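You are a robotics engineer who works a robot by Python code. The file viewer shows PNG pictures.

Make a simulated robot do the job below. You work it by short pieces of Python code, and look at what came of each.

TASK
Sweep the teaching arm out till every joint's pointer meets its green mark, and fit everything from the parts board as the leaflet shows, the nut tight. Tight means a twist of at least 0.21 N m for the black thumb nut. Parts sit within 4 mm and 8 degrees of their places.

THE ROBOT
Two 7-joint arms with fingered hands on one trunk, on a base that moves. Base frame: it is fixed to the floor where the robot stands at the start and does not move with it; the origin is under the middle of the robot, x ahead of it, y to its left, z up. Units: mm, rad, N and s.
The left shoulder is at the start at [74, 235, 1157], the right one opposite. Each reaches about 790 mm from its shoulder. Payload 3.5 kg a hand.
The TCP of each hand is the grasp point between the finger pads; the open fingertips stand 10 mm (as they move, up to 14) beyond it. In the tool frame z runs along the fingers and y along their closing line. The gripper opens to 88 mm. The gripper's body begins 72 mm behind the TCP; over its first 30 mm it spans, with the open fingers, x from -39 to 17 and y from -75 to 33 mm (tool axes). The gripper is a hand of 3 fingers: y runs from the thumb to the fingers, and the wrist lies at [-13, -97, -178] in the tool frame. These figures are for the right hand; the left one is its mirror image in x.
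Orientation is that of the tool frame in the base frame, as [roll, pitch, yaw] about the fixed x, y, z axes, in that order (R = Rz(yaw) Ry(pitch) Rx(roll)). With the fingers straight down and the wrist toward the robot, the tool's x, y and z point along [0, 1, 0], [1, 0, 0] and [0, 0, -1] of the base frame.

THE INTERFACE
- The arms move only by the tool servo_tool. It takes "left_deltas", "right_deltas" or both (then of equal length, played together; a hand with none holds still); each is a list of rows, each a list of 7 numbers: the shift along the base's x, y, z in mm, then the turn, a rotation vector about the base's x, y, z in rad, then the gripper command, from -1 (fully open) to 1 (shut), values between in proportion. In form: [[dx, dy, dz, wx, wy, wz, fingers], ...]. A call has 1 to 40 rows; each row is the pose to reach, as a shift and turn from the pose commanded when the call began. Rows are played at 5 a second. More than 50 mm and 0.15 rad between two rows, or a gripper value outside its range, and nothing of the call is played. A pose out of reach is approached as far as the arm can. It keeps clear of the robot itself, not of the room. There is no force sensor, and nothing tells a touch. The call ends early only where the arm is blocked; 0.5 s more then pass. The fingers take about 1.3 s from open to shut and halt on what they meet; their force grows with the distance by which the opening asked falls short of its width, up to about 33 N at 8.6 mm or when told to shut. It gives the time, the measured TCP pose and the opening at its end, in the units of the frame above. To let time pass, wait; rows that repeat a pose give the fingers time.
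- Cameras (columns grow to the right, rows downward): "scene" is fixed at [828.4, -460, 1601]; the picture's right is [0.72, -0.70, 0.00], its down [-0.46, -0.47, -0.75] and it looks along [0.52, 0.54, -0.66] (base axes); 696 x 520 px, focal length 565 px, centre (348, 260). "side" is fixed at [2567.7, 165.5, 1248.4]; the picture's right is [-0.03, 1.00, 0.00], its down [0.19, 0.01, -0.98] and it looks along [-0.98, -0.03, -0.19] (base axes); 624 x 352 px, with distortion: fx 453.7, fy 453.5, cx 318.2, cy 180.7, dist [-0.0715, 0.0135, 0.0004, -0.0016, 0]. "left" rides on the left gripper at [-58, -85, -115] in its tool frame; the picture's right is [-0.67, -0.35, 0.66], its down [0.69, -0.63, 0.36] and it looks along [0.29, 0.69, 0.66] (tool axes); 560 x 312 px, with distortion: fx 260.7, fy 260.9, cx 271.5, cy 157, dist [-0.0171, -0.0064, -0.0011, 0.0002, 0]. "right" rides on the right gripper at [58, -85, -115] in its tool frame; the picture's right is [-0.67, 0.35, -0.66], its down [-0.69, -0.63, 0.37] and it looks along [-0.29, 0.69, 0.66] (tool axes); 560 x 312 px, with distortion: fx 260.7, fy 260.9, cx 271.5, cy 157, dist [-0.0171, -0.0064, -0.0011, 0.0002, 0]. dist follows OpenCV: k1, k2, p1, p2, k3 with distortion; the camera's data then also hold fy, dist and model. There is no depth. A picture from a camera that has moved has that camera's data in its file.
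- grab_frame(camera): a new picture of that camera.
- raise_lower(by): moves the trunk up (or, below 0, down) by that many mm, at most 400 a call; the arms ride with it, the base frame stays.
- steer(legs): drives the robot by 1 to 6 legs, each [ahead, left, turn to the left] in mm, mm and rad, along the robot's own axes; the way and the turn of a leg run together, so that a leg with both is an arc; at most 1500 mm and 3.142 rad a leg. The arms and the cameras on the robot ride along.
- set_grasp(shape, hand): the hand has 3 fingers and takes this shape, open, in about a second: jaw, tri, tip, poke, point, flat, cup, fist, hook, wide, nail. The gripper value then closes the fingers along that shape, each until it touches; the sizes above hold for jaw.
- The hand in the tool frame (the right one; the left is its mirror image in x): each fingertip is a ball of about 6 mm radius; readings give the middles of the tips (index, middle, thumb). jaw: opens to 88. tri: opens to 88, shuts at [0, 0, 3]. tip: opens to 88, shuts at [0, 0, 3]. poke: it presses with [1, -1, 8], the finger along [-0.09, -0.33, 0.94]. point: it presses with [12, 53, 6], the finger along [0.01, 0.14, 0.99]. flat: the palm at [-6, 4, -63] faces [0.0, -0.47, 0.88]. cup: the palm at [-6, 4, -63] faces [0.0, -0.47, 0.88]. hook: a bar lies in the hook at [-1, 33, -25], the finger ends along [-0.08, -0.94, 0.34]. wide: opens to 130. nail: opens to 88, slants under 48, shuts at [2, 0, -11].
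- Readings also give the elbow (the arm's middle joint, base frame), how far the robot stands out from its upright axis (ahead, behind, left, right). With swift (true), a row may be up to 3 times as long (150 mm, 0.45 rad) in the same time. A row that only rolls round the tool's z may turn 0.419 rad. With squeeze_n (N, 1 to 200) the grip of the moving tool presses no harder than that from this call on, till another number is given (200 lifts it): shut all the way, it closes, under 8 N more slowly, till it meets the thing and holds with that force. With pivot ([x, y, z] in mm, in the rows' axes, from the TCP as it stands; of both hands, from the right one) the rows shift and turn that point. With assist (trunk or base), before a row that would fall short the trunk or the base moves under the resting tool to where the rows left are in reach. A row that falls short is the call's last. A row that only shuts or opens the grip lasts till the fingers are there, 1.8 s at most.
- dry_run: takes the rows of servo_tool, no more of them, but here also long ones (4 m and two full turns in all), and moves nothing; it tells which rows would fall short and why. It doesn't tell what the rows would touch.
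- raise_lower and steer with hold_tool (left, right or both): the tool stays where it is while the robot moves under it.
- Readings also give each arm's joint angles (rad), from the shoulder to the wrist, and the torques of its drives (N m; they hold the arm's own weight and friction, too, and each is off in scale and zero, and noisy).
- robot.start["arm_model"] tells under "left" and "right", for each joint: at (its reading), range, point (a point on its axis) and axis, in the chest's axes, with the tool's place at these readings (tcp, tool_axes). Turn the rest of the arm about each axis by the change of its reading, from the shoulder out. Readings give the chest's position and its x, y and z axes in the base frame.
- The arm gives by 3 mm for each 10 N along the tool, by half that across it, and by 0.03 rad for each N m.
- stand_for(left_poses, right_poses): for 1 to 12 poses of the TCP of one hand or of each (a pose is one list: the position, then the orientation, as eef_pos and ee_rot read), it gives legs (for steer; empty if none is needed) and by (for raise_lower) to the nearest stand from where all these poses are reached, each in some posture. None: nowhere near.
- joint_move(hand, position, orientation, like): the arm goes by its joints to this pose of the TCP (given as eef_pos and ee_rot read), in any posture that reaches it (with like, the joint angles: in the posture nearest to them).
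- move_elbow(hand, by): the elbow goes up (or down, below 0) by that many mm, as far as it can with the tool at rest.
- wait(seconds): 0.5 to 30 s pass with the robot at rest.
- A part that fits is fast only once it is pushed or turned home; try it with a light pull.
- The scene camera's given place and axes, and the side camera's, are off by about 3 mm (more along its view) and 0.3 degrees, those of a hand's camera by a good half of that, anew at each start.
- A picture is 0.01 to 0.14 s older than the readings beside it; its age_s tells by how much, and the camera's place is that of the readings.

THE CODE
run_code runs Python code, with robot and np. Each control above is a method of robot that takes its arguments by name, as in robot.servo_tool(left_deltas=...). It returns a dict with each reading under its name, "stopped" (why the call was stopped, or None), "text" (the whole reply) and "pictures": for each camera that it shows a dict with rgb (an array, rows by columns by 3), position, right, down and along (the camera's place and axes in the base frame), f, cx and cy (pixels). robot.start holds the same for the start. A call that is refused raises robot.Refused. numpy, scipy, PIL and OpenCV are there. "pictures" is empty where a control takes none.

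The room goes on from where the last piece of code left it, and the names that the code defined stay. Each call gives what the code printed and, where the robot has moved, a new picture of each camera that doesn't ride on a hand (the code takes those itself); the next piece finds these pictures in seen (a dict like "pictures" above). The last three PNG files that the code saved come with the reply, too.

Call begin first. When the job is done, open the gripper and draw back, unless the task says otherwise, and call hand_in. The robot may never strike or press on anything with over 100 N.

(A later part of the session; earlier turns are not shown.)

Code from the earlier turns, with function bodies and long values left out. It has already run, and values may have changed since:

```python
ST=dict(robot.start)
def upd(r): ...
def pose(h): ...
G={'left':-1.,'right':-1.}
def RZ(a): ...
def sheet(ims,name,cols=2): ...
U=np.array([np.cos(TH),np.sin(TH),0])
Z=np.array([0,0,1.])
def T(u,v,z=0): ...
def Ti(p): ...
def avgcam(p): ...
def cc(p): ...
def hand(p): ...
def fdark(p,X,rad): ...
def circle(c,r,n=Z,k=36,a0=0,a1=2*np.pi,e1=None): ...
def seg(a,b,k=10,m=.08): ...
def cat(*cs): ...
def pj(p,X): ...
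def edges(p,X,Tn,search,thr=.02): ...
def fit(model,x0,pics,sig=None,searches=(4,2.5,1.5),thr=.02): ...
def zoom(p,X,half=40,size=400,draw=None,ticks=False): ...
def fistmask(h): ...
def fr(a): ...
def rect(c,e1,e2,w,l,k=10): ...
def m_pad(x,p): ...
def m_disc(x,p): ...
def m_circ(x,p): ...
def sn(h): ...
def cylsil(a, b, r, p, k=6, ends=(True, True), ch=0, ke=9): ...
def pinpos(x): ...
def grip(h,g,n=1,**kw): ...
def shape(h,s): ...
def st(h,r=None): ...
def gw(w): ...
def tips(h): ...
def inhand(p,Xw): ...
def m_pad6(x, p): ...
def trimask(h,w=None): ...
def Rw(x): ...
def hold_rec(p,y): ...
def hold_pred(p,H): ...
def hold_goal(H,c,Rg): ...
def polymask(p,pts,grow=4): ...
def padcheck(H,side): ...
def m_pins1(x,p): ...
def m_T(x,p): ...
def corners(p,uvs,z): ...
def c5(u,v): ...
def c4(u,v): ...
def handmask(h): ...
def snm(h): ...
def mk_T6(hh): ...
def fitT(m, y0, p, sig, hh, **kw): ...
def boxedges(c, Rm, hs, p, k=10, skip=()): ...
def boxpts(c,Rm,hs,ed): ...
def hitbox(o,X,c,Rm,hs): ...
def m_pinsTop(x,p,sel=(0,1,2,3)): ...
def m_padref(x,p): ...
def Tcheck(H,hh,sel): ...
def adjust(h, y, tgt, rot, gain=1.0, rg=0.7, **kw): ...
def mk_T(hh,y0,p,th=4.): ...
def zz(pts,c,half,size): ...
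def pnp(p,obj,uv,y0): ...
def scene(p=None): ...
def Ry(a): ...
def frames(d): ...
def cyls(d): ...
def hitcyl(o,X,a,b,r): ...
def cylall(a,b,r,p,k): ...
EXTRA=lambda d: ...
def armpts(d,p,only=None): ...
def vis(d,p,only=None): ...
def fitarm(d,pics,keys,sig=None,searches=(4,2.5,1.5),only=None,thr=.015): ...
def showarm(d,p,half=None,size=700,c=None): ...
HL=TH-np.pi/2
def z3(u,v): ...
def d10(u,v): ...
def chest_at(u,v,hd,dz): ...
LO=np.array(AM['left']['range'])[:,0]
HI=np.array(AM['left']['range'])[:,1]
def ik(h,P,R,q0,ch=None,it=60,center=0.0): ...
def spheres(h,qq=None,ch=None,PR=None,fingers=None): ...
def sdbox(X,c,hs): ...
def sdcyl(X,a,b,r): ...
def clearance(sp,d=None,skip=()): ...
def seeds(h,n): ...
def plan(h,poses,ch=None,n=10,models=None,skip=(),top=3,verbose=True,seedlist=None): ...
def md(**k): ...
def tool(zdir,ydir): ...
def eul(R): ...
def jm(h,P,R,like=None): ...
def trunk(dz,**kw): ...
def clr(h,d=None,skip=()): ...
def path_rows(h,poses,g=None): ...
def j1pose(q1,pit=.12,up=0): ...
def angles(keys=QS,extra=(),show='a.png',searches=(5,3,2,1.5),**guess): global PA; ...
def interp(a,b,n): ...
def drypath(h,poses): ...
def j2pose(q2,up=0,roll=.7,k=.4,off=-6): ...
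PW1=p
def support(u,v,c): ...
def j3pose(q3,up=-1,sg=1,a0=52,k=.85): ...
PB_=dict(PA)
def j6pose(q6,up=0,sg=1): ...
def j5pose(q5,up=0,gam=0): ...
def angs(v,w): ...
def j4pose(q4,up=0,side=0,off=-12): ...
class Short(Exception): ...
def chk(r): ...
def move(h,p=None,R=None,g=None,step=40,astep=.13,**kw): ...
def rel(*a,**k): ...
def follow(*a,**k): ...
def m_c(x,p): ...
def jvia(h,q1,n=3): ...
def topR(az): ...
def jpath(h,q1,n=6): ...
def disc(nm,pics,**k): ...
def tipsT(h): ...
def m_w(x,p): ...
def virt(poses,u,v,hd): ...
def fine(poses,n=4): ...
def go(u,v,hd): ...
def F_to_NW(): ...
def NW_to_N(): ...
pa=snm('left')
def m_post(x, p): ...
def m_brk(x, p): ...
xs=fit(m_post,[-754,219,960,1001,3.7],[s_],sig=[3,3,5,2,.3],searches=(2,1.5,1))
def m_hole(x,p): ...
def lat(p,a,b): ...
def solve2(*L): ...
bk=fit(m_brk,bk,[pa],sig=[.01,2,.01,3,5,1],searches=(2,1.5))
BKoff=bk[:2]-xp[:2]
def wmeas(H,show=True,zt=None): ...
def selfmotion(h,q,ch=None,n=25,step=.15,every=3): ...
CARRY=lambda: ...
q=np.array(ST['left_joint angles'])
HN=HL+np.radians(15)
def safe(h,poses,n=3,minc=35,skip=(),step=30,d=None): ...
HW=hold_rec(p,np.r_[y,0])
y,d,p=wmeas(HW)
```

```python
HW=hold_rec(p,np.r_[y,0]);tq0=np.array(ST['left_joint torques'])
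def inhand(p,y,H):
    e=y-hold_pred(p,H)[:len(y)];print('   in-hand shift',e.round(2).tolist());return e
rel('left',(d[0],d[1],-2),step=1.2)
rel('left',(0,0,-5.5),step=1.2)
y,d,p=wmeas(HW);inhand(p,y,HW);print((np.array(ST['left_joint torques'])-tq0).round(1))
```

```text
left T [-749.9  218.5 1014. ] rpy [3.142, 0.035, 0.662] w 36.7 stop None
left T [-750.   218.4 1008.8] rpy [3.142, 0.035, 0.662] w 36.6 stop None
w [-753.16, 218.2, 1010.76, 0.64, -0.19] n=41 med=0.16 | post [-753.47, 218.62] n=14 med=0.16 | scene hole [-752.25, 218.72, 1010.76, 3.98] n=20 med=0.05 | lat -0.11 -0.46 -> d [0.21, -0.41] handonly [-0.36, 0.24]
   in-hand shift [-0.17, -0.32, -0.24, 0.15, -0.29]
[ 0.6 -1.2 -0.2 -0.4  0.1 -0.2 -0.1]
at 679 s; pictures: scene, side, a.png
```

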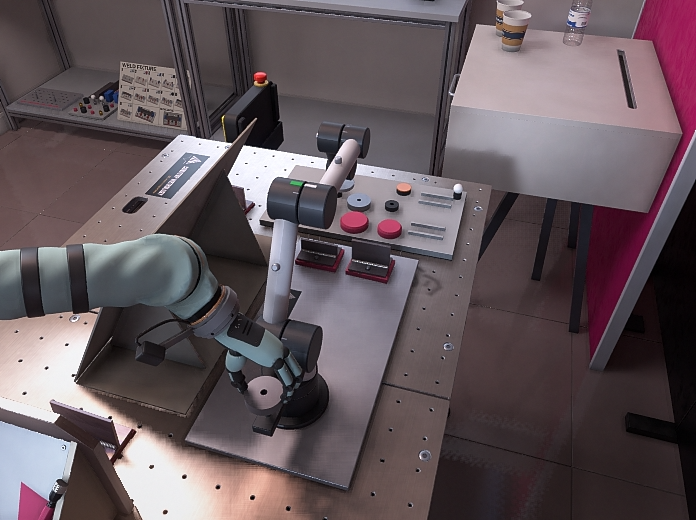

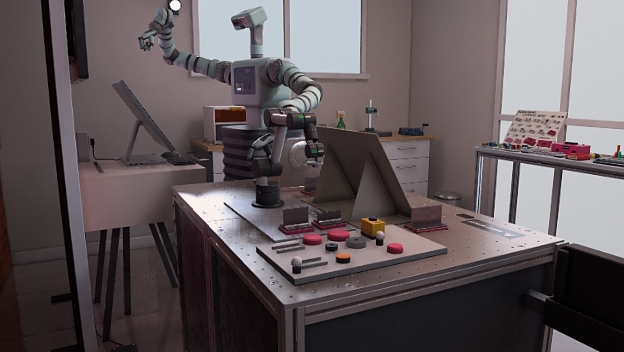

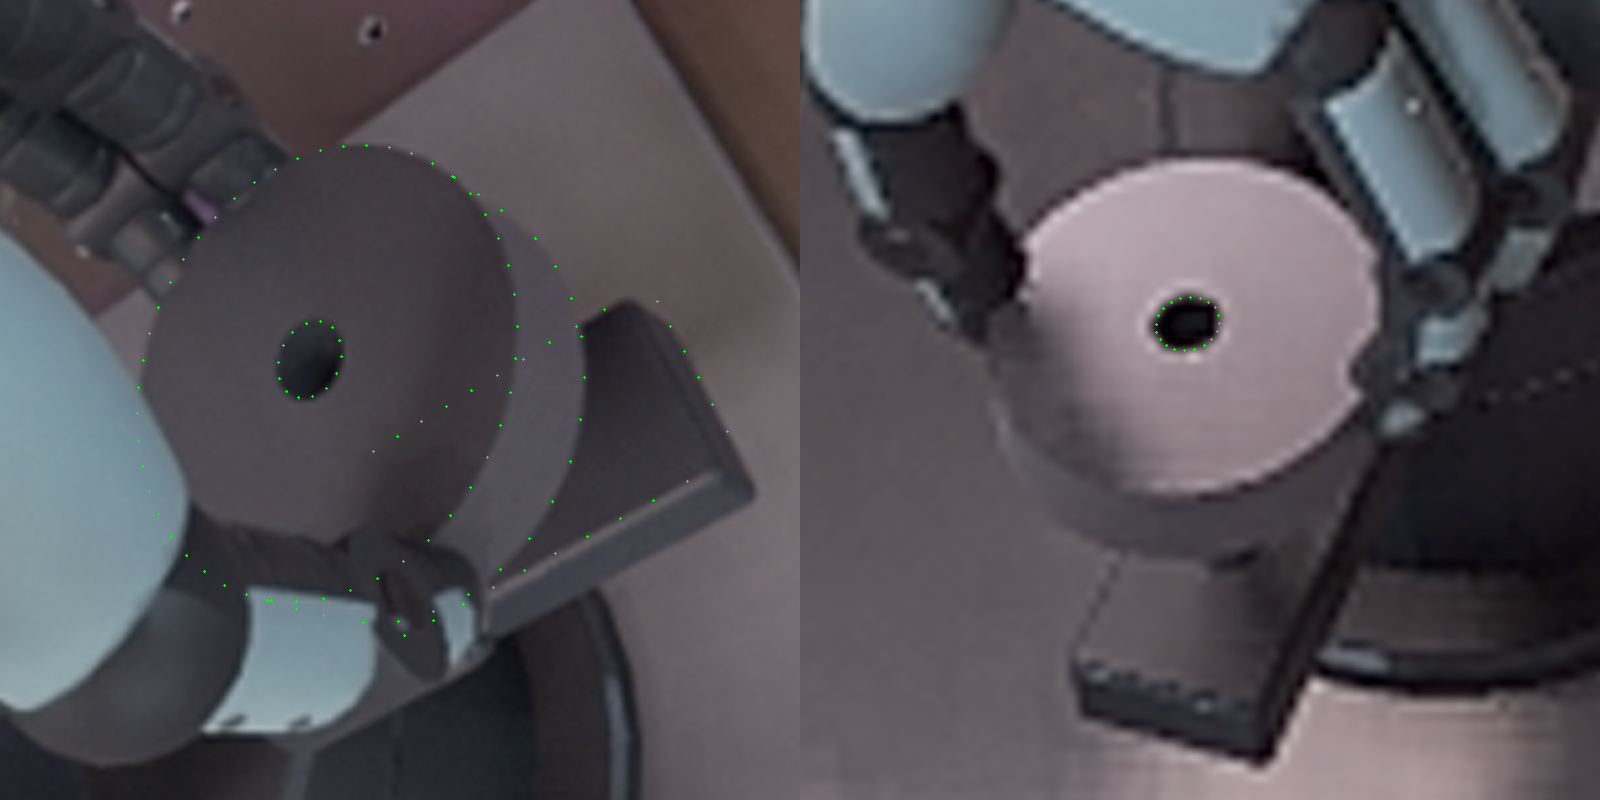

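```python
def wfit(H):
    p=snm('left');y=hold_pred(p,H)[:5];y=fit(m_w,y,[p],sig=[2,2,2,2,2]);print('w',y.round(2).tolist(),fit.info,clr('left',PB_));inhand(p,y,H);print('   dtq',(np.array(ST['left_joint torques'])-tq0).round(1));return y,p
rel('left',(0,0,-12),step=2);y,p=wfit(HW)
rel('left',(0,0,-14),step=2);y,p=wfit(HW)
sheet([zoom(p,T(*y[:3]),90,800,m_w(y,p)[0]),zoom(scene(),T(*y[:2],y[2]+20),60,800)],'a.png',2)
```

```text
left T [-749.2  219.4  999.3] rpy [3.139, 0.032, 0.666] w 36.5 stop None
w [-753.31, 219.76, 1002.76, 0.76, -0.12] n=40 med=0.16 (26, 'sh', 'knuckle')
   in-hand shift [-0.27, -0.09, 0.49, 0.36, -0.11]
   dtq [-1.  -5.2 -2.7 -0.3 -0.2 -0.6 -0.1]
left T [-749.   218.6  991.7] rpy [3.134, 0.031, 0.666] w 37.3 stop None
w [-752.68, 217.43, 993.01, 6.49, 10.29] n=22 med=0.21 (23, 'sh', 'knuckle')
   in-hand shift [0.49, -0.75, -1.76, 6.37, 10.39]
   dtq [ -4.8 -14.3  -7.7  -1.1  -1.   -1.6  -0.1]
at 683 s; pictures: scene, side, a.png
```

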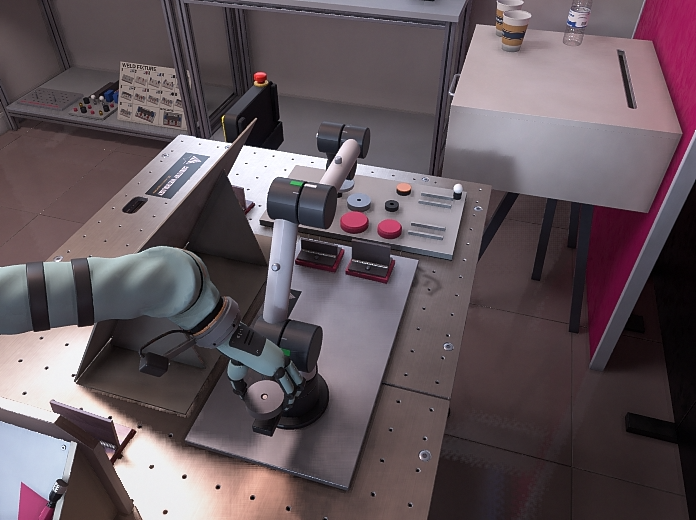

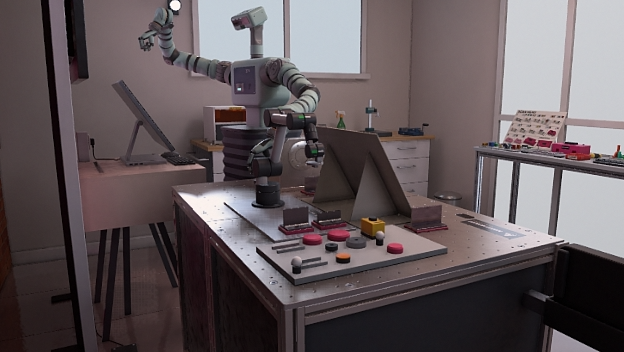

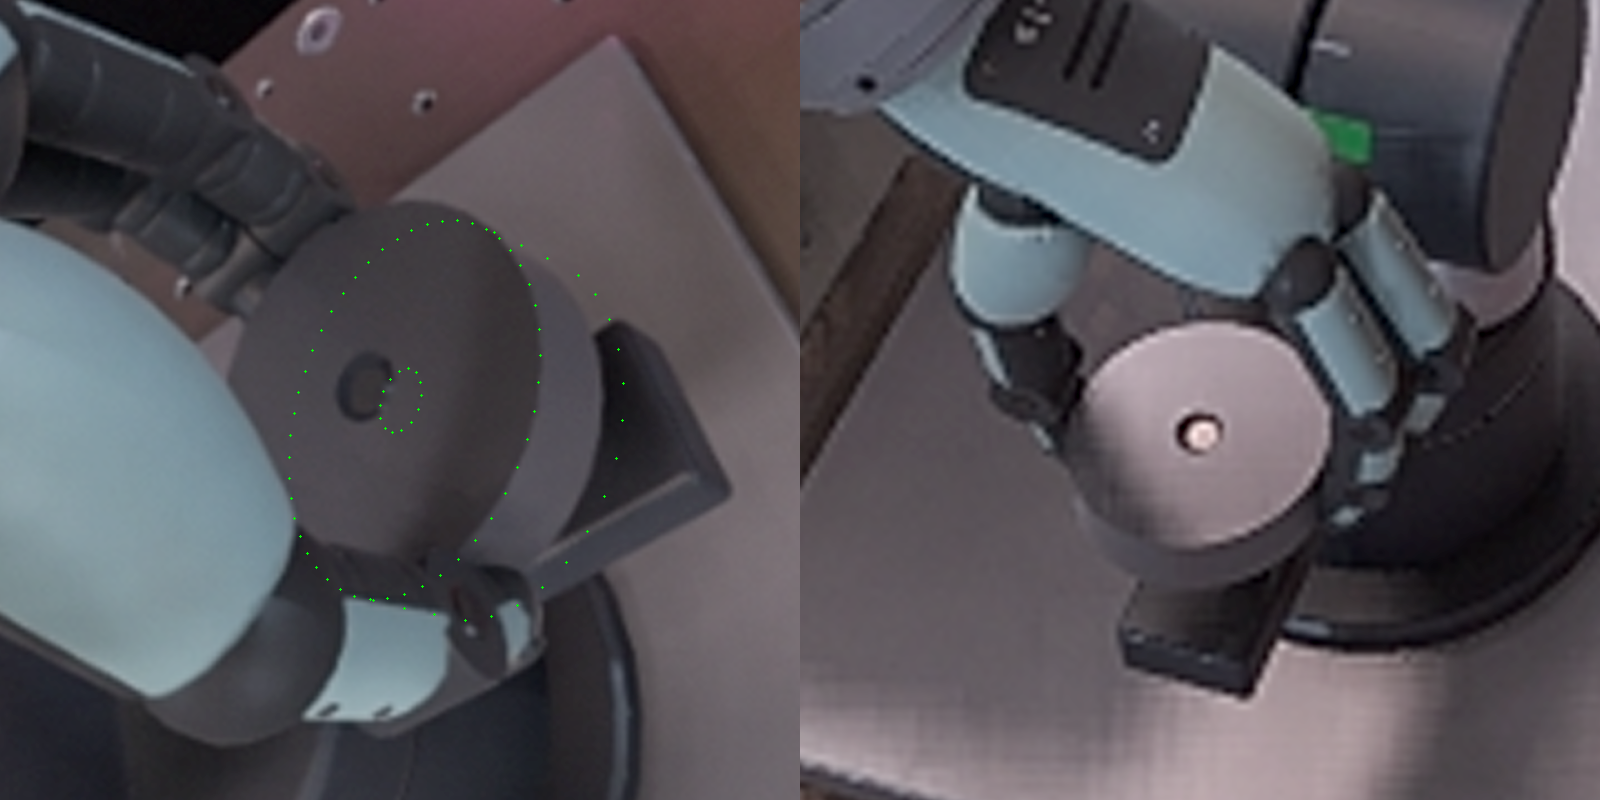

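```python
rel('left',(0,0,6.5),step=2);print('   dtq',(np.array(ST['left_joint torques'])-tq0).round(1))
p=snm('left');y=fit(m_w,[-753,219,1002.5,0,0],[p],sig=[3,3,3,2,2],searches=(6,4,2.5,1.5));print(y.round(2),fit.info)
s=scene()
def m_ws(x,p): return cat(circle(T(*x[:3]),25,k=48),circle(T(*x[:3]),4.1,k=12))
ys=fit(m_ws,[-752,219,1002.5],[s],sig=[3,3,.1],searches=(3,2,1.5));print(ys.round(2),fit.info,xs)
zoom.gamma=.6
sheet([zoom(p,T(*y[:3]),50,600,m_w(y,p)[0]),zoom(p,T(*y[:3]),14,600),zoom(s,T(*y[:3]),8,600)],'a.png',3)
sheet([zoom(pa,T(-752.5,218.8,985),22,800),zoom(PW1,T(-752.5,218.8,985),30,800)],'b.png',2)
```

```text
left T [-749.   219.   993.6] rpy [3.14, 0.033, 0.662] w 37.3 stop None
   dtq [-1.8 -4.7 -2.4 -0.3 -0.1 -0.8 -0.1]
[-753.7  218.8 1002.1    0.4   -0.3] n=37 med=0.16
[-752.8  219.  1002.5] n=59 med=0.19 [-752.2  218.4  961.  1001.2    3.8]
at 684 s; pictures: scene, side, a.png, b.png
```

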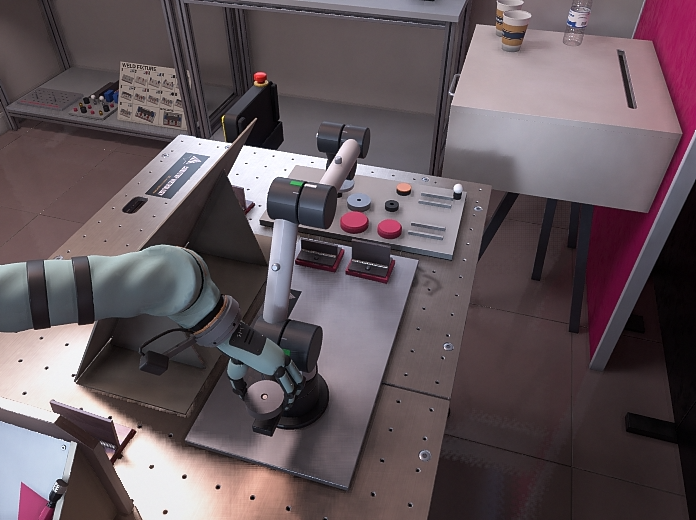

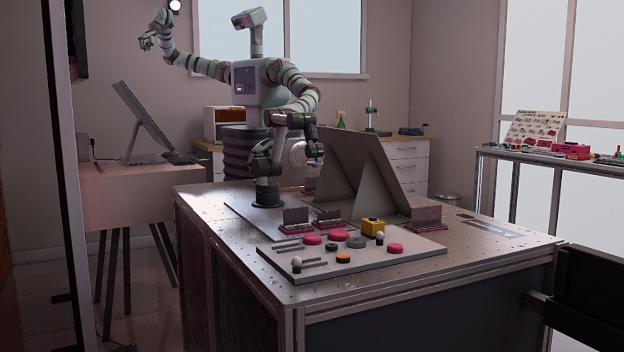

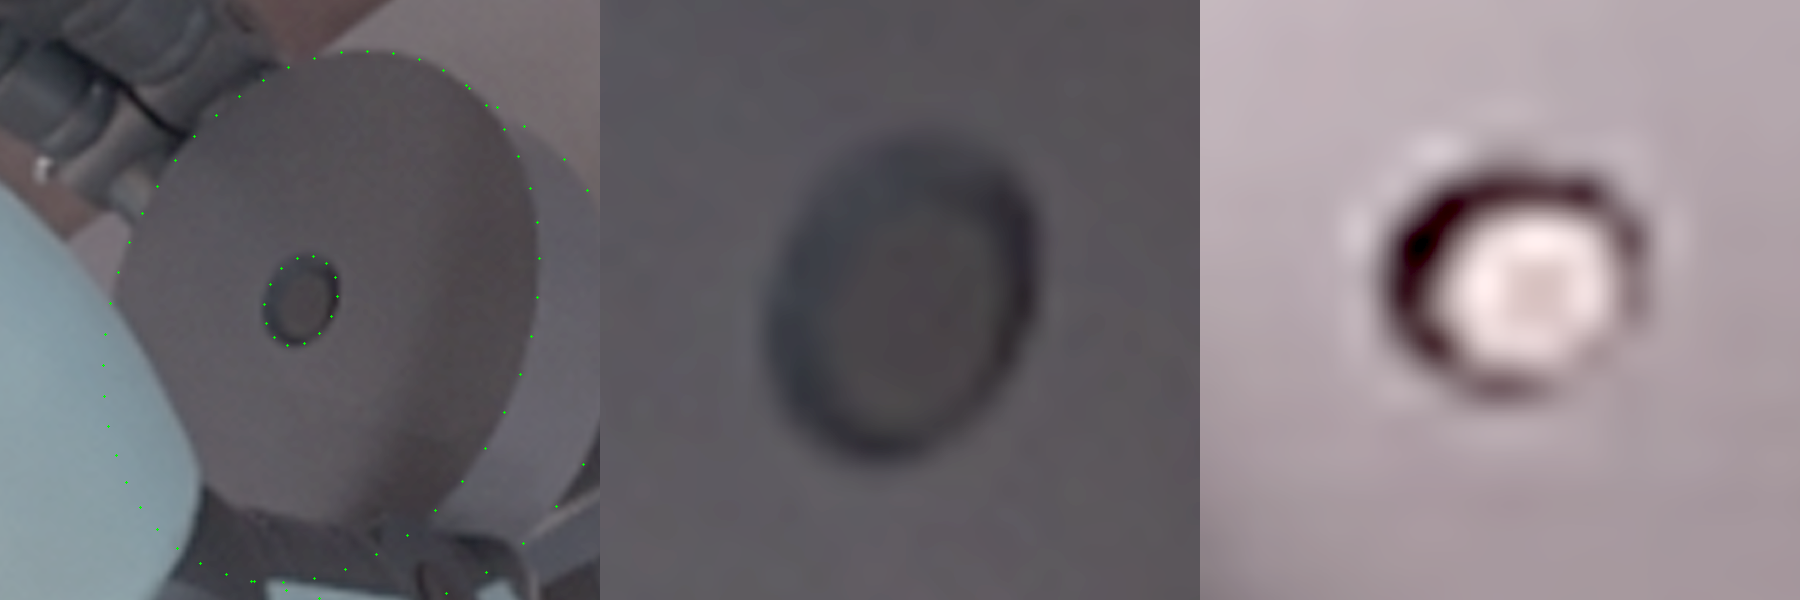

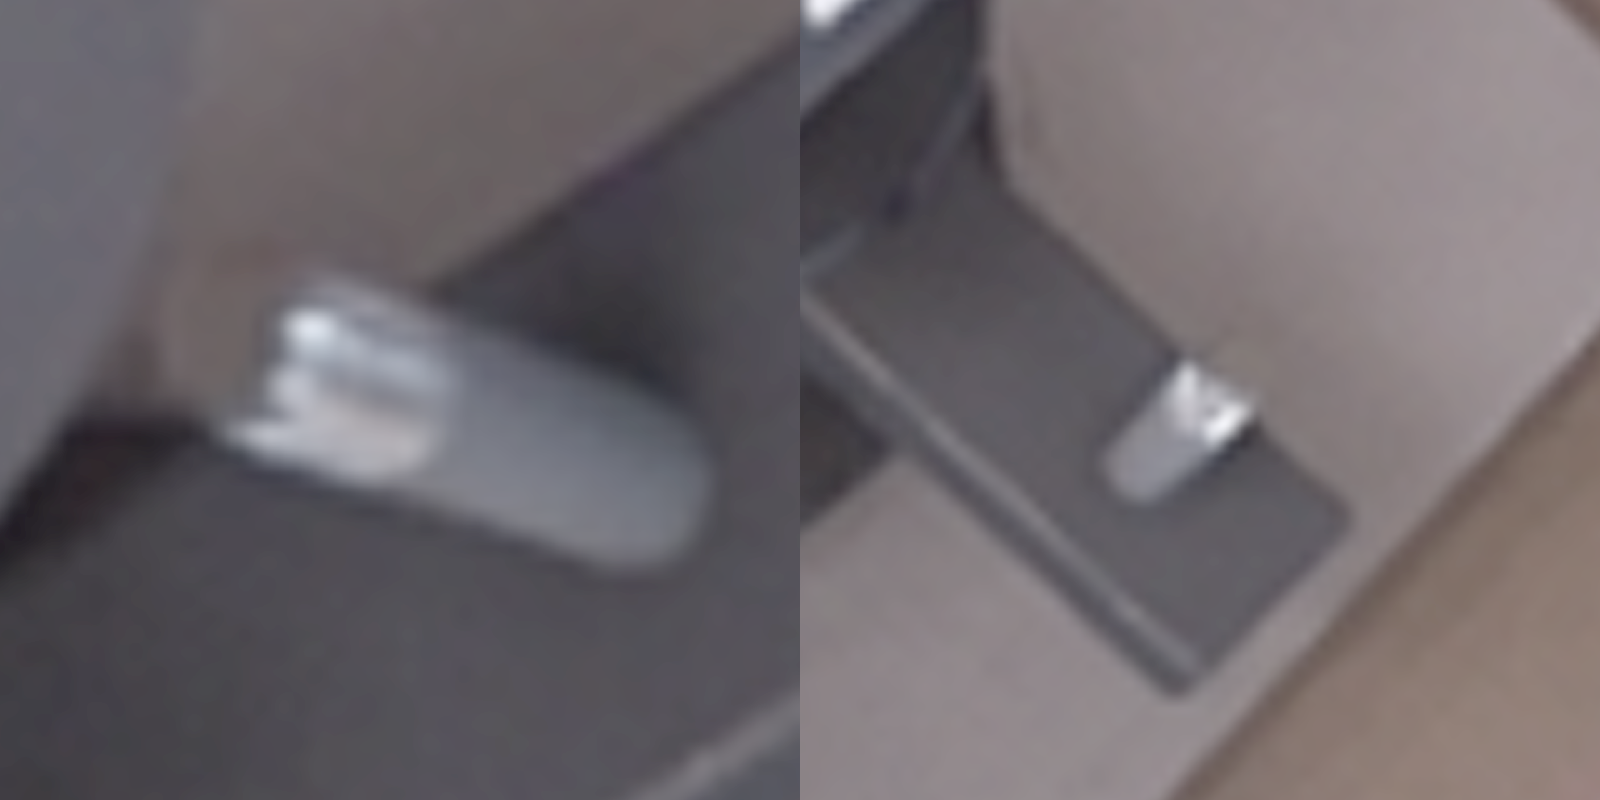

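```python
zoom.gamma=.8
def wsc(z):
    s=scene();ys=fit(m_ws,[-752.2,218.5,z],[s],sig=[3,3,.05],searches=(3,2,1.5));l=lat(s,ys,xs);print('   scene',ys.round(2).tolist(),fit.info,'lat %.2f'%l[1]);return ys
rel('left',(0,0,3),step=1.5);print('   dtq',(np.array(ST['left_joint torques'])-tq0).round(1))
HW=hold_rec(p,np.r_[y,0])
y,p=wfit(HW);wsc(y[2]);HW=hold_rec(p,np.r_[y,0])
rel('left',(.45,-.6,0),n=2,hold=1)
y,p=wfit(HW);wsc(y[2])
rel('left',(0,0,-4),step=1)
y,p=wfit(HW);wsc(y[2])
sheet([zoom(p,T(*y[:3]),60,800,m_w(y,p)[0]),zoom(scene(),T(*y[:3]),30,800)],'a.png',2)
```

```text
left T [-748.9  218.9  993.9] rpy [3.141, 0.035, 0.663] w 37.5 stop None
   dtq [-0.6 -3.8 -1.8  1.   0.2 -0.4  0. ]
w [-753.86, 218.49, 1001.71, 0.61, -0.05] n=37 med=0.23 (23, 'sh', 'knuckle')
   in-hand shift [-0.08, -0.25, -0.53, 0.14, 0.12]
   dtq [-0.6 -3.8 -1.8  1.   0.2 -0.4  0. ]
   scene [-752.36, 219.16, 1001.71] n=59 med=0.24 lat -0.76
left T [-748.7  218.8  993.8] rpy [3.141, 0.035, 0.663] w 37.0 stop None
w [-753.86, 218.64, 1001.73, 0.7, -0.36] n=37 med=0.18 (23, 'sh', 'knuckle')
   in-hand shift [-0.14, 0.2, 0.07, 0.08, -0.31]
   dtq [ 0.6 -3.8 -1.4  0.1  0.2 -0.4 -0.1]
   scene [-752.26, 219.26, 1001.73] n=59 med=0.18 lat -0.80
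left T [-749.6  219.   992.7] rpy [3.138, 0.034, 0.663] w 36.6 stop None
w [-754.48, 218.7, 1002.01, 0.81, -0.07] n=34 med=0.16 (23, 'sh', 'knuckle')
   in-hand shift [-0.34, -0.11, 0.72, 0.34, 0.04]
   dtq [-1.8 -9.6 -4.7  0.2 -0.2 -0.9 -0.1]
   scene [-752.5, 219.06, 1002.01] n=59 med=0.25 lat -0.75
at 686 s; pictures: scene, side, a.png
```

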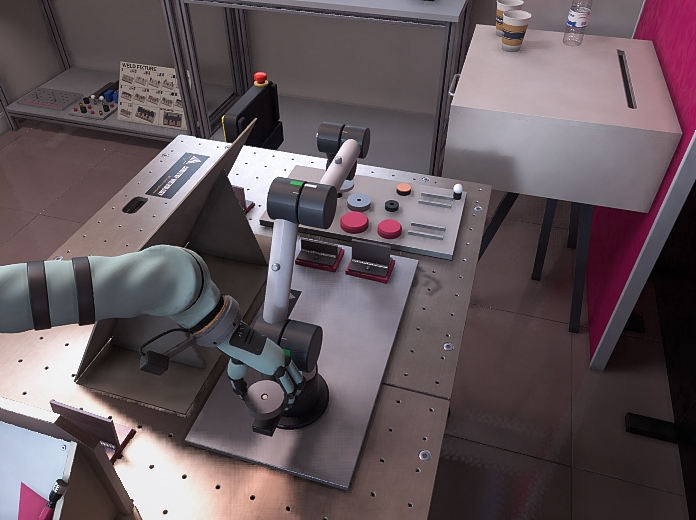

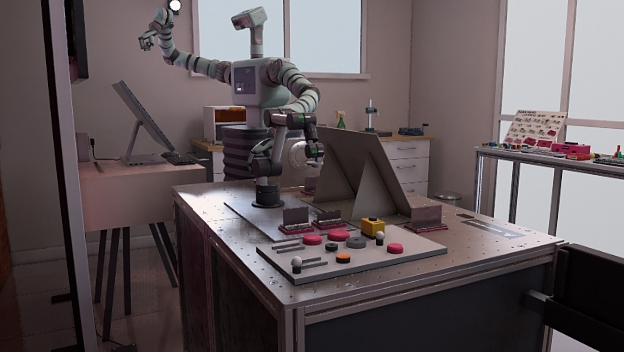

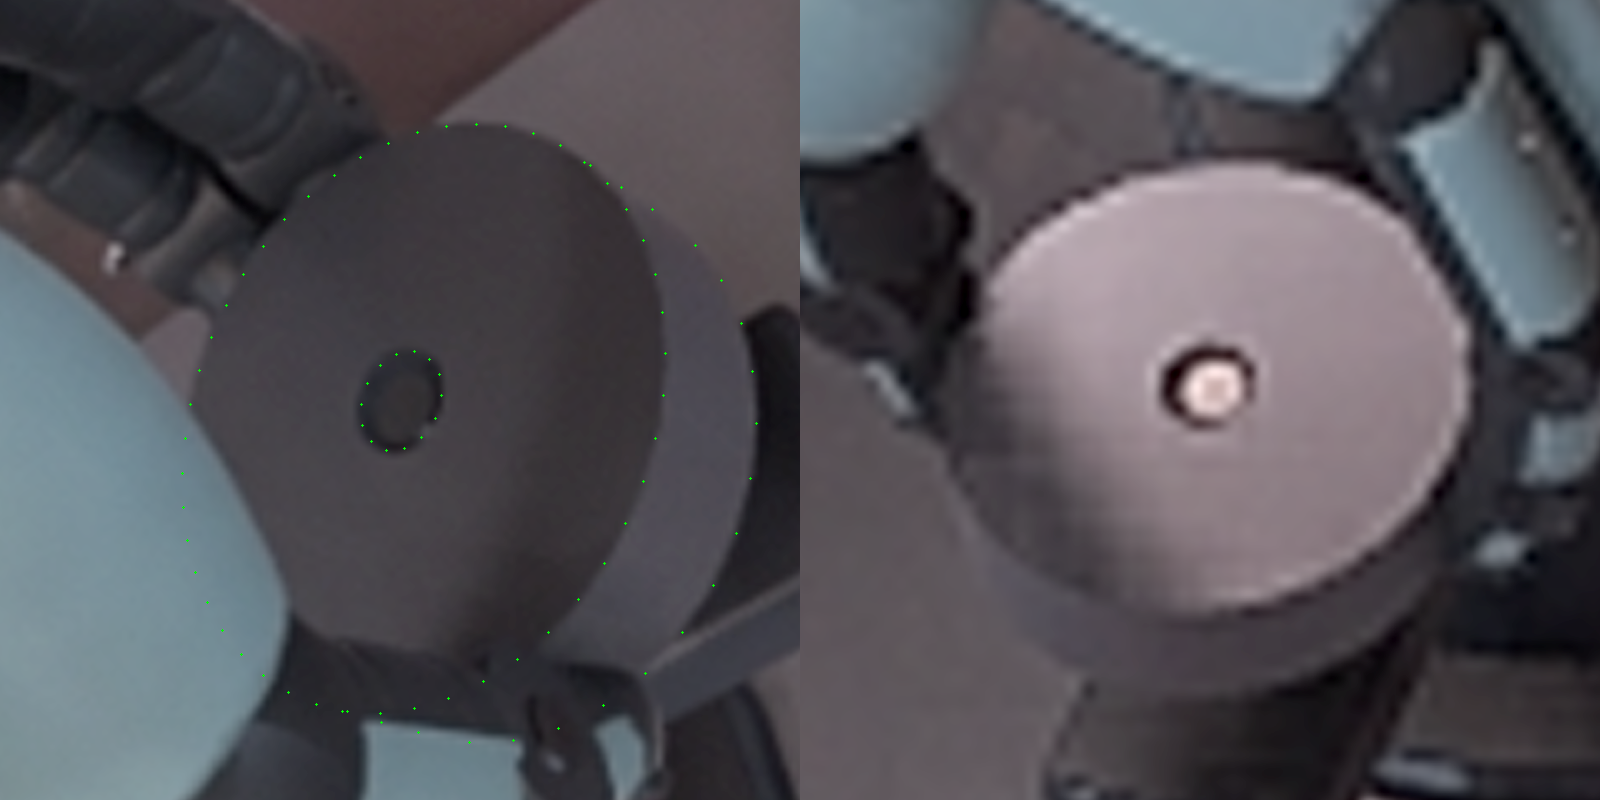

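```python
HW=hold_rec(p,np.r_[y,0])
rel('left',(0,0,7),step=1.5,hold=1)
y,p=wfit(HW);wsc(y[2]);HW=hold_rec(p,np.r_[y,0])
y,d,p=wmeas(HW)
```

```text
left T [-749.1  219.4  994.5] rpy [3.141, 0.035, 0.664] w 36.5 stop None
w [-753.1, 218.49, 1002.85, 1.08, -0.22] n=38 med=0.13 (24, 'sh', 'knuckle')
   in-hand shift [-0.23, -0.26, -0.62, 0.14, -0.23]
   dtq [ 0.3 -1.2 -0.1  1.1  0.5 -0.2  0.1]
   scene [-752.32, 218.5, 1002.85] n=60 med=0.19 lat -0.18
w [-753.05, 218.4, 1002.69, 1.01, -0.08] n=38 med=0.11 | post [-753.21, 219.25] n=10 med=0.13 | scene hole [-753.33, 217.81, 1002.69, 2.75] n=20 med=0.12 | lat 0.23 -0.36 -> d [0.43, -0.15] handonly [-0.18, 0.56]
at 688 s; pictures: scene, side, a.png
```

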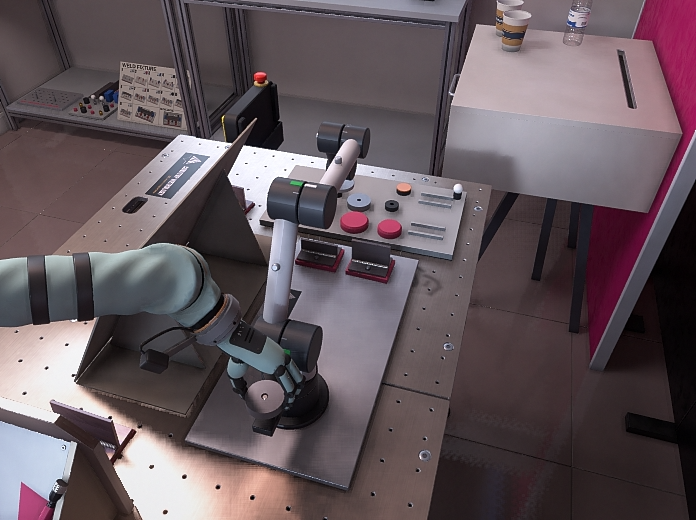

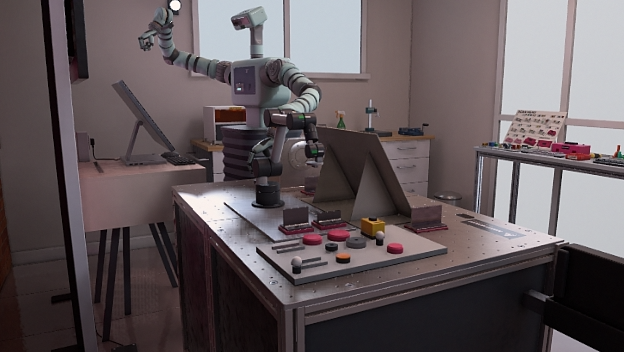

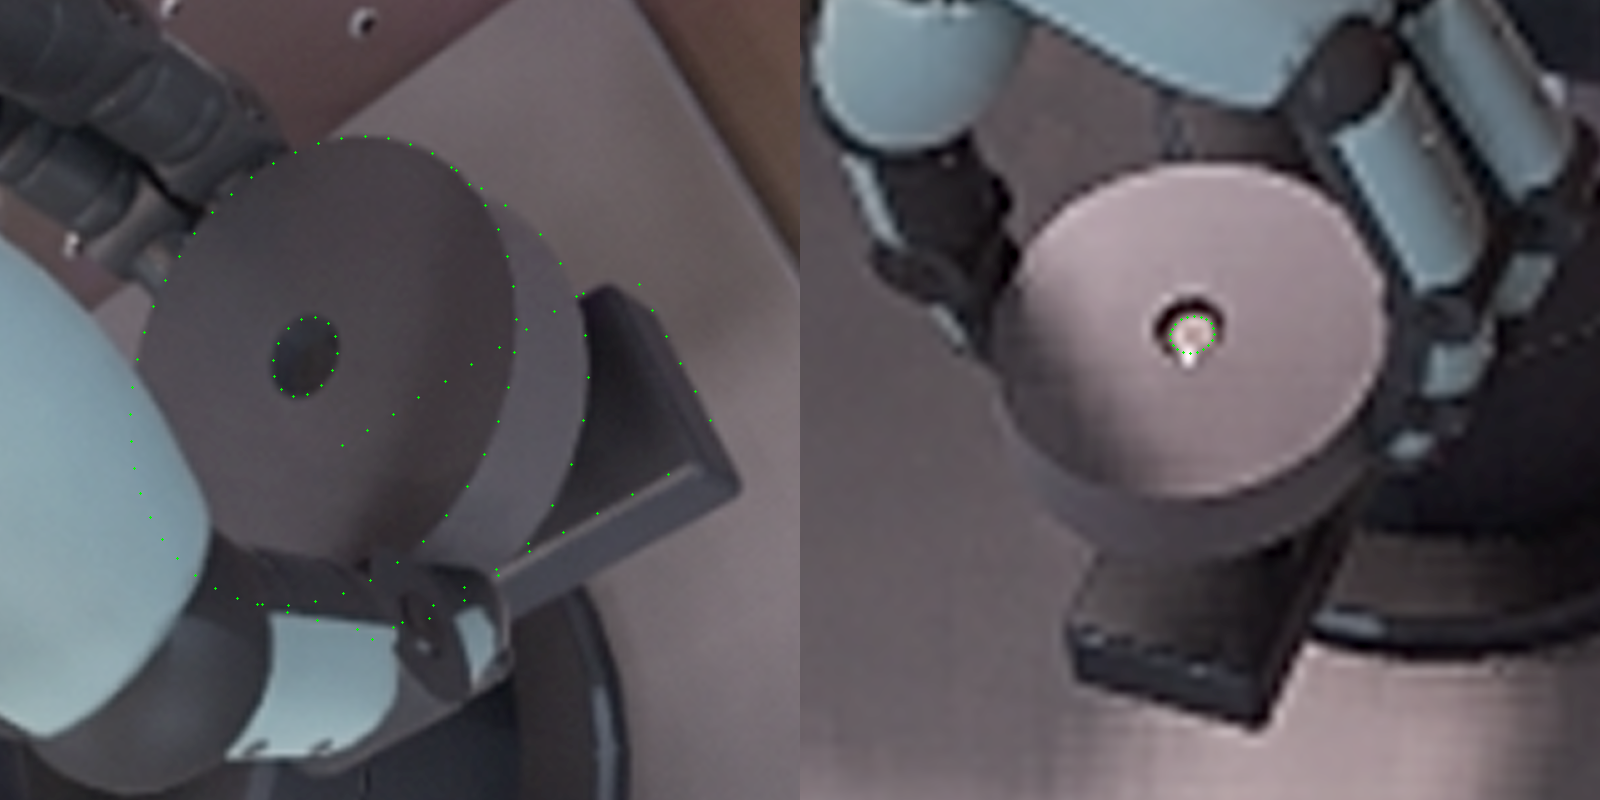

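```python
adjust('left',np.r_[y,0],[y[0]+.3,y[1]-.05,y[2]],[0,0,0],rg=.7,n=2)
def wiggle(h,axis,dist,r,n=12,turns=2,**kw):
    axis=np.array(axis,float);e1=np.cross(axis,Z if abs(axis[2])<.9 else U);e1/=np.linalg.norm(e1);e2=np.cross(axis,e1);rows=[]
    for i in range(1,n+1):
        a=2*np.pi*turns*i/n;rr=r*(i<n)
        rows.append(list(map(float,axis*dist*i/n+rr*(np.cos(a)*e1+np.sin(a)*e2)))+[0.,0.,0.,float(G[h])])
    r_=upd(robot.servo_tool(**{h+'_deltas':rows},**kw));st(h,r_);return chk(r_)
wiggle('left',-Z,3.5,.7,n=16)
y,p=wfit(HW);wsc(y[2])
sheet([zoom(p,T(*y[:3]),60,800,m_w(y,p)[0]),zoom(scene(),T(*y[:3]),30,800)],'a.png',2)
```

```text
left T [-748.8  219.2  994.7] rpy [3.13, 0.036, 0.664] w 36.5 stop None
left T [-749.   218.   993.7] rpy [3.129, 0.034, 0.662] w 36.3 stop None
w [-753.76, 218.08, 1001.66, 0.32, 0.09] n=36 med=0.17 (22, 'sh', 'knuckle')
   in-hand shift [0.04, 0.08, -0.17, -0.17, 0.4]
   dtq [-1.2 -3.5 -2.2 -0.  -0.1 -0.5 -0. ]
   scene [-752.18, 218.85, 1001.66] n=59 med=0.19 lat -0.41
at 691 s; pictures: scene, side, a.png
```

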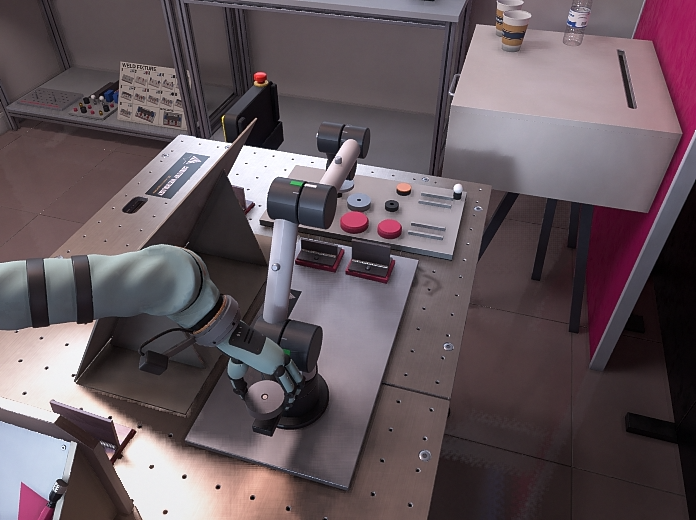

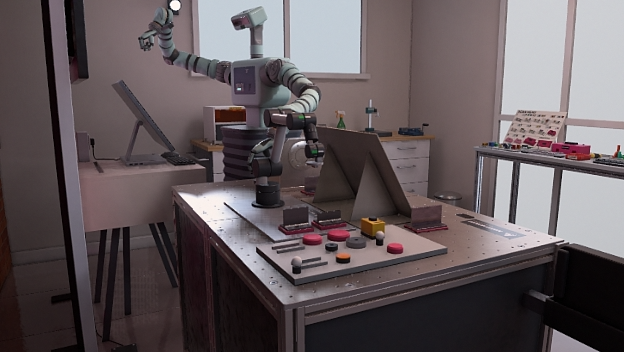

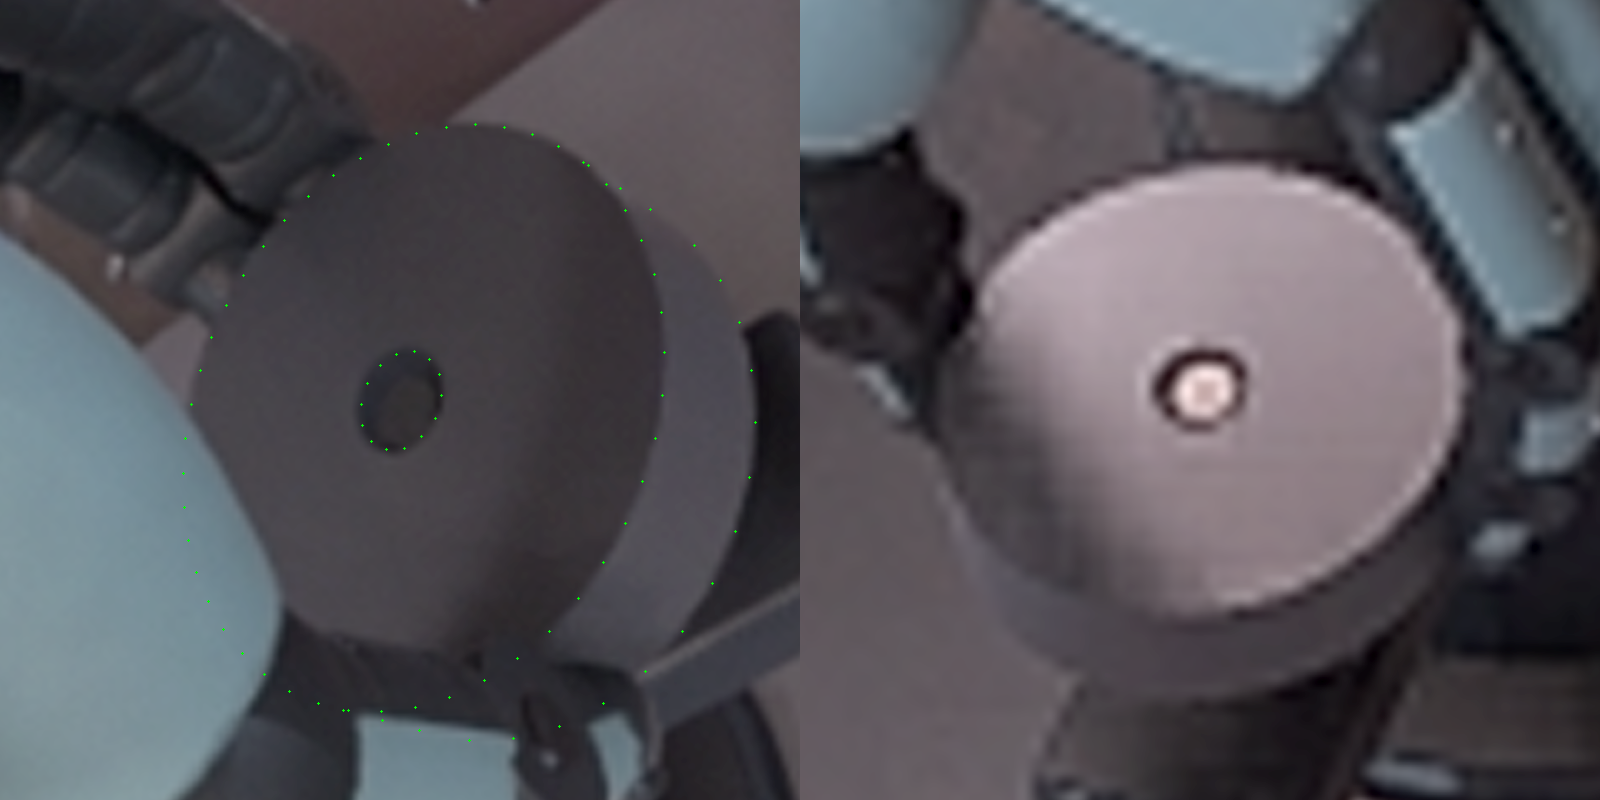

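```python
def wz():
    s=scene();ys=fit(m_ws,[-752.2,218.5,1001],[s],sig=[3,3,.05],searches=(4,3,2,1.5));l=lat(s,ys,xs)
    # height if on the axis
    o=s['position'];d_=T(*ys[:3])-o;t=np.linalg.norm((T(xs[0],xs[1],0)-o)[:2])/np.linalg.norm(d_[:2]);return (o+d_*t)[2],l[1]
print(wz())
rel('left',(0,0,3.8),step=1.5,hold=1,quiet=True);z,l=wz();print('free',z,l)
nS=np.array([-.52,.85]);nH=np.array([.85,.52])
cur=np.zeros(2);base_=nS*l
for k,(a_,b_) in enumerate([(0,0),(0,.3),(0,-.3),(-.3,0),(.3,0),(0,.6),(0,-.6)]):
    tg=base_+nS*a_+nH*b_;rel('left',(*(tg-cur),0),n=1,hold=1,quiet=True);cur=tg
    z0,l0=wz()
    rel('left',(0,0,-3.6),step=.9,hold=1,quiet=True);z1,l1=wz();dt=np.array(ST['left_joint torques'])-tq0
    print(k,(a_,b_),'free z %.2f lat %.2f | down z %.2f lat %.2f'%(z0,l0,z1,l1),dt.round(1),Ti(pose('left')[0]).round(1))
    if z0-z1>2.7: print('passed');break
    rel('left',(0,0,3.6),step=1.8,quiet=True)
y,p=wfit(HW)
sheet([zoom(p,T(*y[:3]),25,800),zoom(scene(),T(*y[:3]),12,800)],'a.png',2)
```

```text
(np.float64(1002.0268322685356), -0.41671920718090294)
free 1003.7445315088595 -0.3821641015174688
0 (0, 0) free z 1003.75 lat -0.07 | down z 1001.74 lat 0.04 [ 0.1 -5.2 -2.   0.4  0.2 -0.4 -0.1] [-748.7  218.5  992.5]
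1 (0, 0.3) free z 1003.41 lat -0.17 | down z 1001.74 lat -0.03 [-0.3 -4.3 -1.8 -0.1  0.1 -0.5 -0.1] [-747.3  217.7  993.4]
2 (0, -0.3) free z 1003.39 lat -0.12 | down z 1001.69 lat -0.02 [ 0.7 -4.1 -1.2  1.   0.5 -0.3  0. ] [-749.8  218.2  994.1]
3 (-0.3, 0) free z 1003.72 lat -0.03 | down z 1001.60 lat 0.04 [-0.  -4.5 -1.7  0.1  0.2 -0.4 -0.1] [-749.2  218.3  992.9]
4 (0.3, 0) free z 1003.24 lat -0.04 | down z 1001.99 lat -0.34 [-0.5 -4.9 -2.2 -0.   0.1 -0.6 -0.1] [-748.8  218.1  993.4]
5 (0, 0.6) free z 1003.55 lat -0.34 | down z 1002.12 lat -0.53 [-0.5 -3.8 -2.1 -0.5 -0.2 -0.5 -0.2] [-748.2  219.1  993.4]
6 (0, -0.6) free z 1003.29 lat -0.51 | down z 1001.68 lat -0.00 [ 0.5 -4.9 -1.7  0.7  0.4 -0.5  0. ] [-748.9  218.1  993.2]
w [-753.89, 218.24, 1003.03, 0.39, -0.32] n=40 med=0.15 (22, 'sh', 'knuckle')
   in-hand shift [-0.08, 0.48, -0.44, -0.07, 0.03]
   dtq [ 1.  -2.9 -0.3  1.   0.6 -0.3  0. ]
at 709 s; pictures: scene, side, a.png
```

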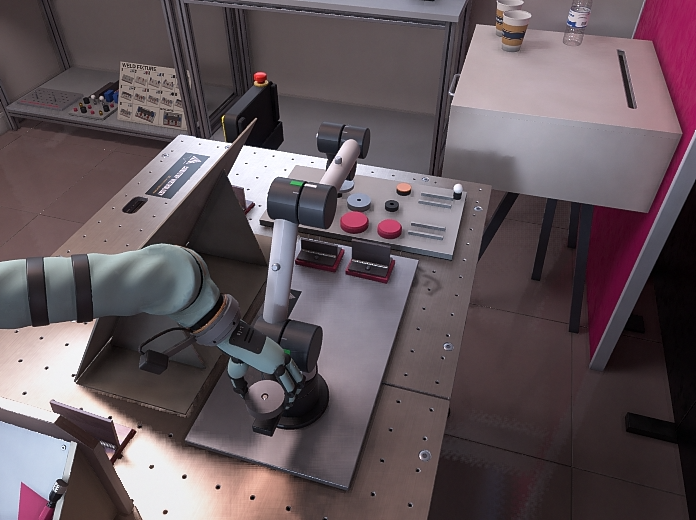

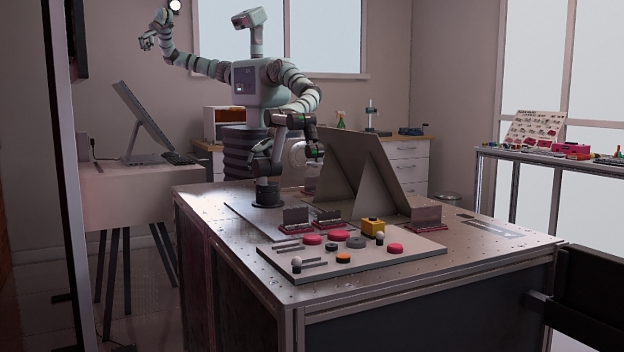

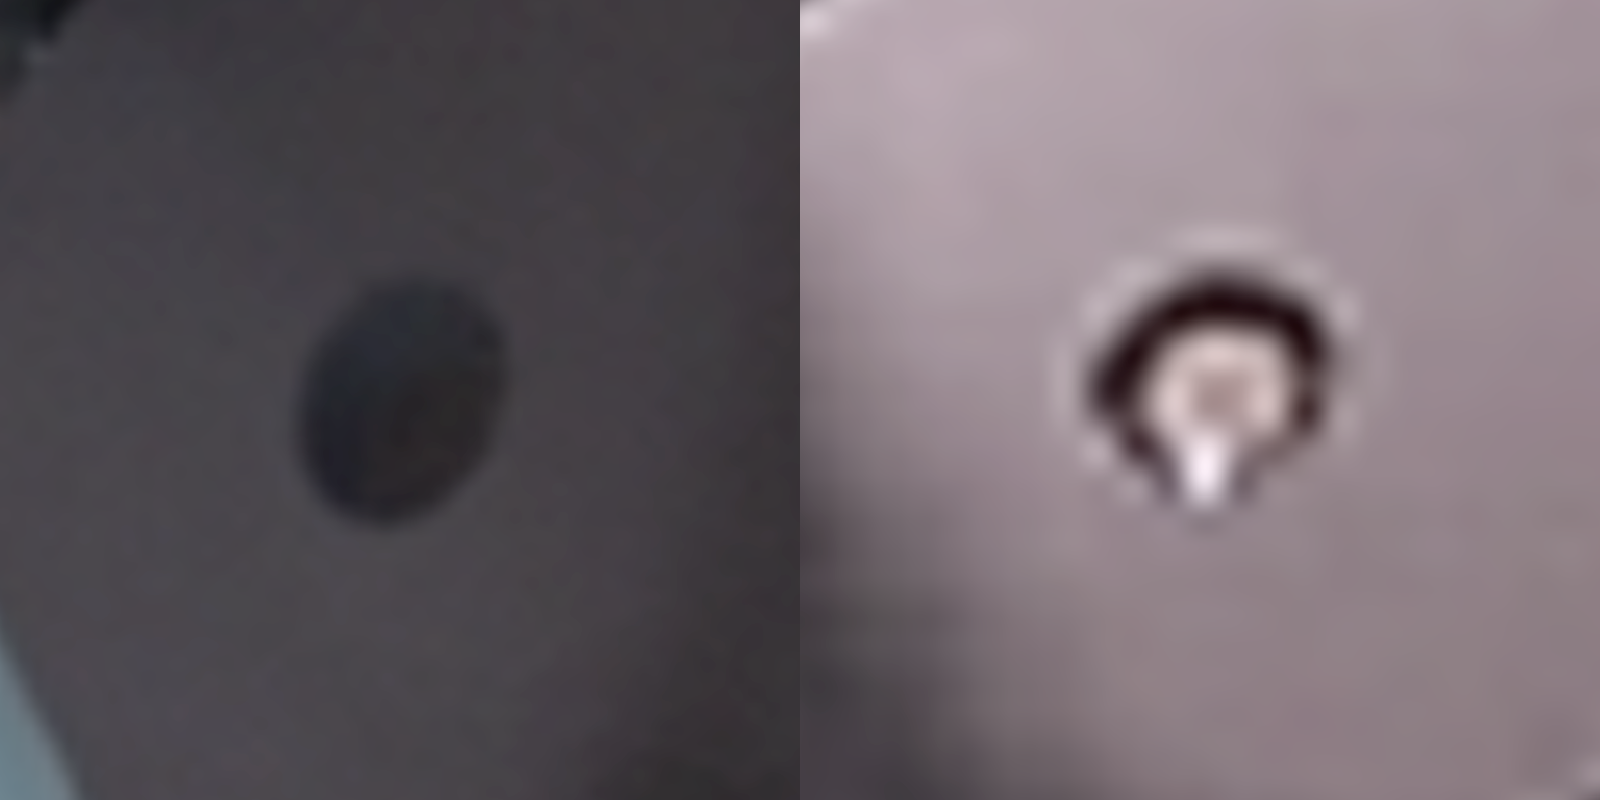

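```python
HW=hold_rec(p,np.r_[y,0])
rel('left',(.5,.5,1.5),n=2,hold=1,quiet=True)
cur=np.zeros(2);M=[]
def both():
    p=snm('left');y=fit(m_w,hold_pred(p,HW)[:5],[p],sig=[2,2,2,2,2]);b=fit(m_brk,bk,[p],sig=[2,2,.01,.01,.01,.3],searches=(3,2,1.5))
    lh=lat(p,y,np.r_[b[:2]-BKoff,y[2]]);z,l=wz();return y,lh,z,l
for a_ in np.radians([0,90,180,270,45,135,225,315]):
    tg=1.7*np.array([np.cos(a_),np.sin(a_)]);rel('left',(*(tg-cur),0),n=2,hold=2,quiet=True);cur=tg
    y,lh,z,l=both();pos=solve2((nS,-l),(lh[0],-lh[1]));M.append(pos)
    print(round(np.degrees(a_)),'scene lat %.2f zapp %.2f hand lat %.2f'%(l,z,lh[1]),'pos',pos.round(2),'y',y.round(2).tolist(),(np.array(ST['left_joint torques'])-tq0).round(1))
rel('left',(*(-cur),0),n=2,hold=1,quiet=True)
```

```text
0 scene lat 0.28 zapp 1006.08 hand lat -0.10 pos [ 0.3 -0.2] y [-753.03, 217.58, 1005.01, 0.38, -0.9] [-0.  -0.8 -0.6  0.1  0.1 -0.1 -0.1]
90 scene lat -0.82 zapp 1005.64 hand lat 0.00 pos [-0.5  0.6] y [-753.65, 219.12, 1005.6, 0.21, -0.39] [ 0.1 -2.  -0.8 -0.4  0.1 -0.5 -0.1]
180 scene lat -0.73 zapp 1005.53 hand lat 0.01 pos [-0.5  0.6] y [-754.2, 219.05, 1005.51, 0.23, -0.47] [ 0.4 -3.4 -0.7  0.9  0.6 -0.5  0. ]
270 scene lat 0.03 zapp 1004.55 hand lat 0.73 pos [-0.6 -0.4] y [-753.81, 218.63, 1005.83, -0.13, -1.01] [ 1.2 -3.6 -0.3  1.6  0.7 -0.1  0.1]
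45 scene lat -0.83 zapp 1005.51 hand lat 0.19 pos [-0.7  0.5] y [-754.14, 219.19, 1005.51, 0.17, -1.53] [ 0.4 -1.4 -0.6 -0.6  0.  -0.3 -0. ]
135 scene lat -0.83 zapp 1005.54 hand lat 0.02 pos [-0.6  0.6] y [-753.92, 219.39, 1005.26, 0.37, -0.6] [-0.2 -2.2 -1.   0.7  0.3 -0.6  0. ]
225 scene lat -0.17 zapp 1004.85 hand lat 0.55 pos [-0.6 -0.2] y [-754.04, 217.45, 1004.52, 0.01, -0.66] [ 1.  -3.7 -0.4  1.3  0.6 -0.3  0. ]
315 scene lat 0.39 zapp 1004.68 hand lat 0.76 pos [-0.4 -0.7] y [-754.39, 217.7, 1004.96, 0.03, -1.4] [ 0.6 -0.9 -0.1  1.   0.4  0.1  0. ]
at 718 s; pictures: scene, side
```

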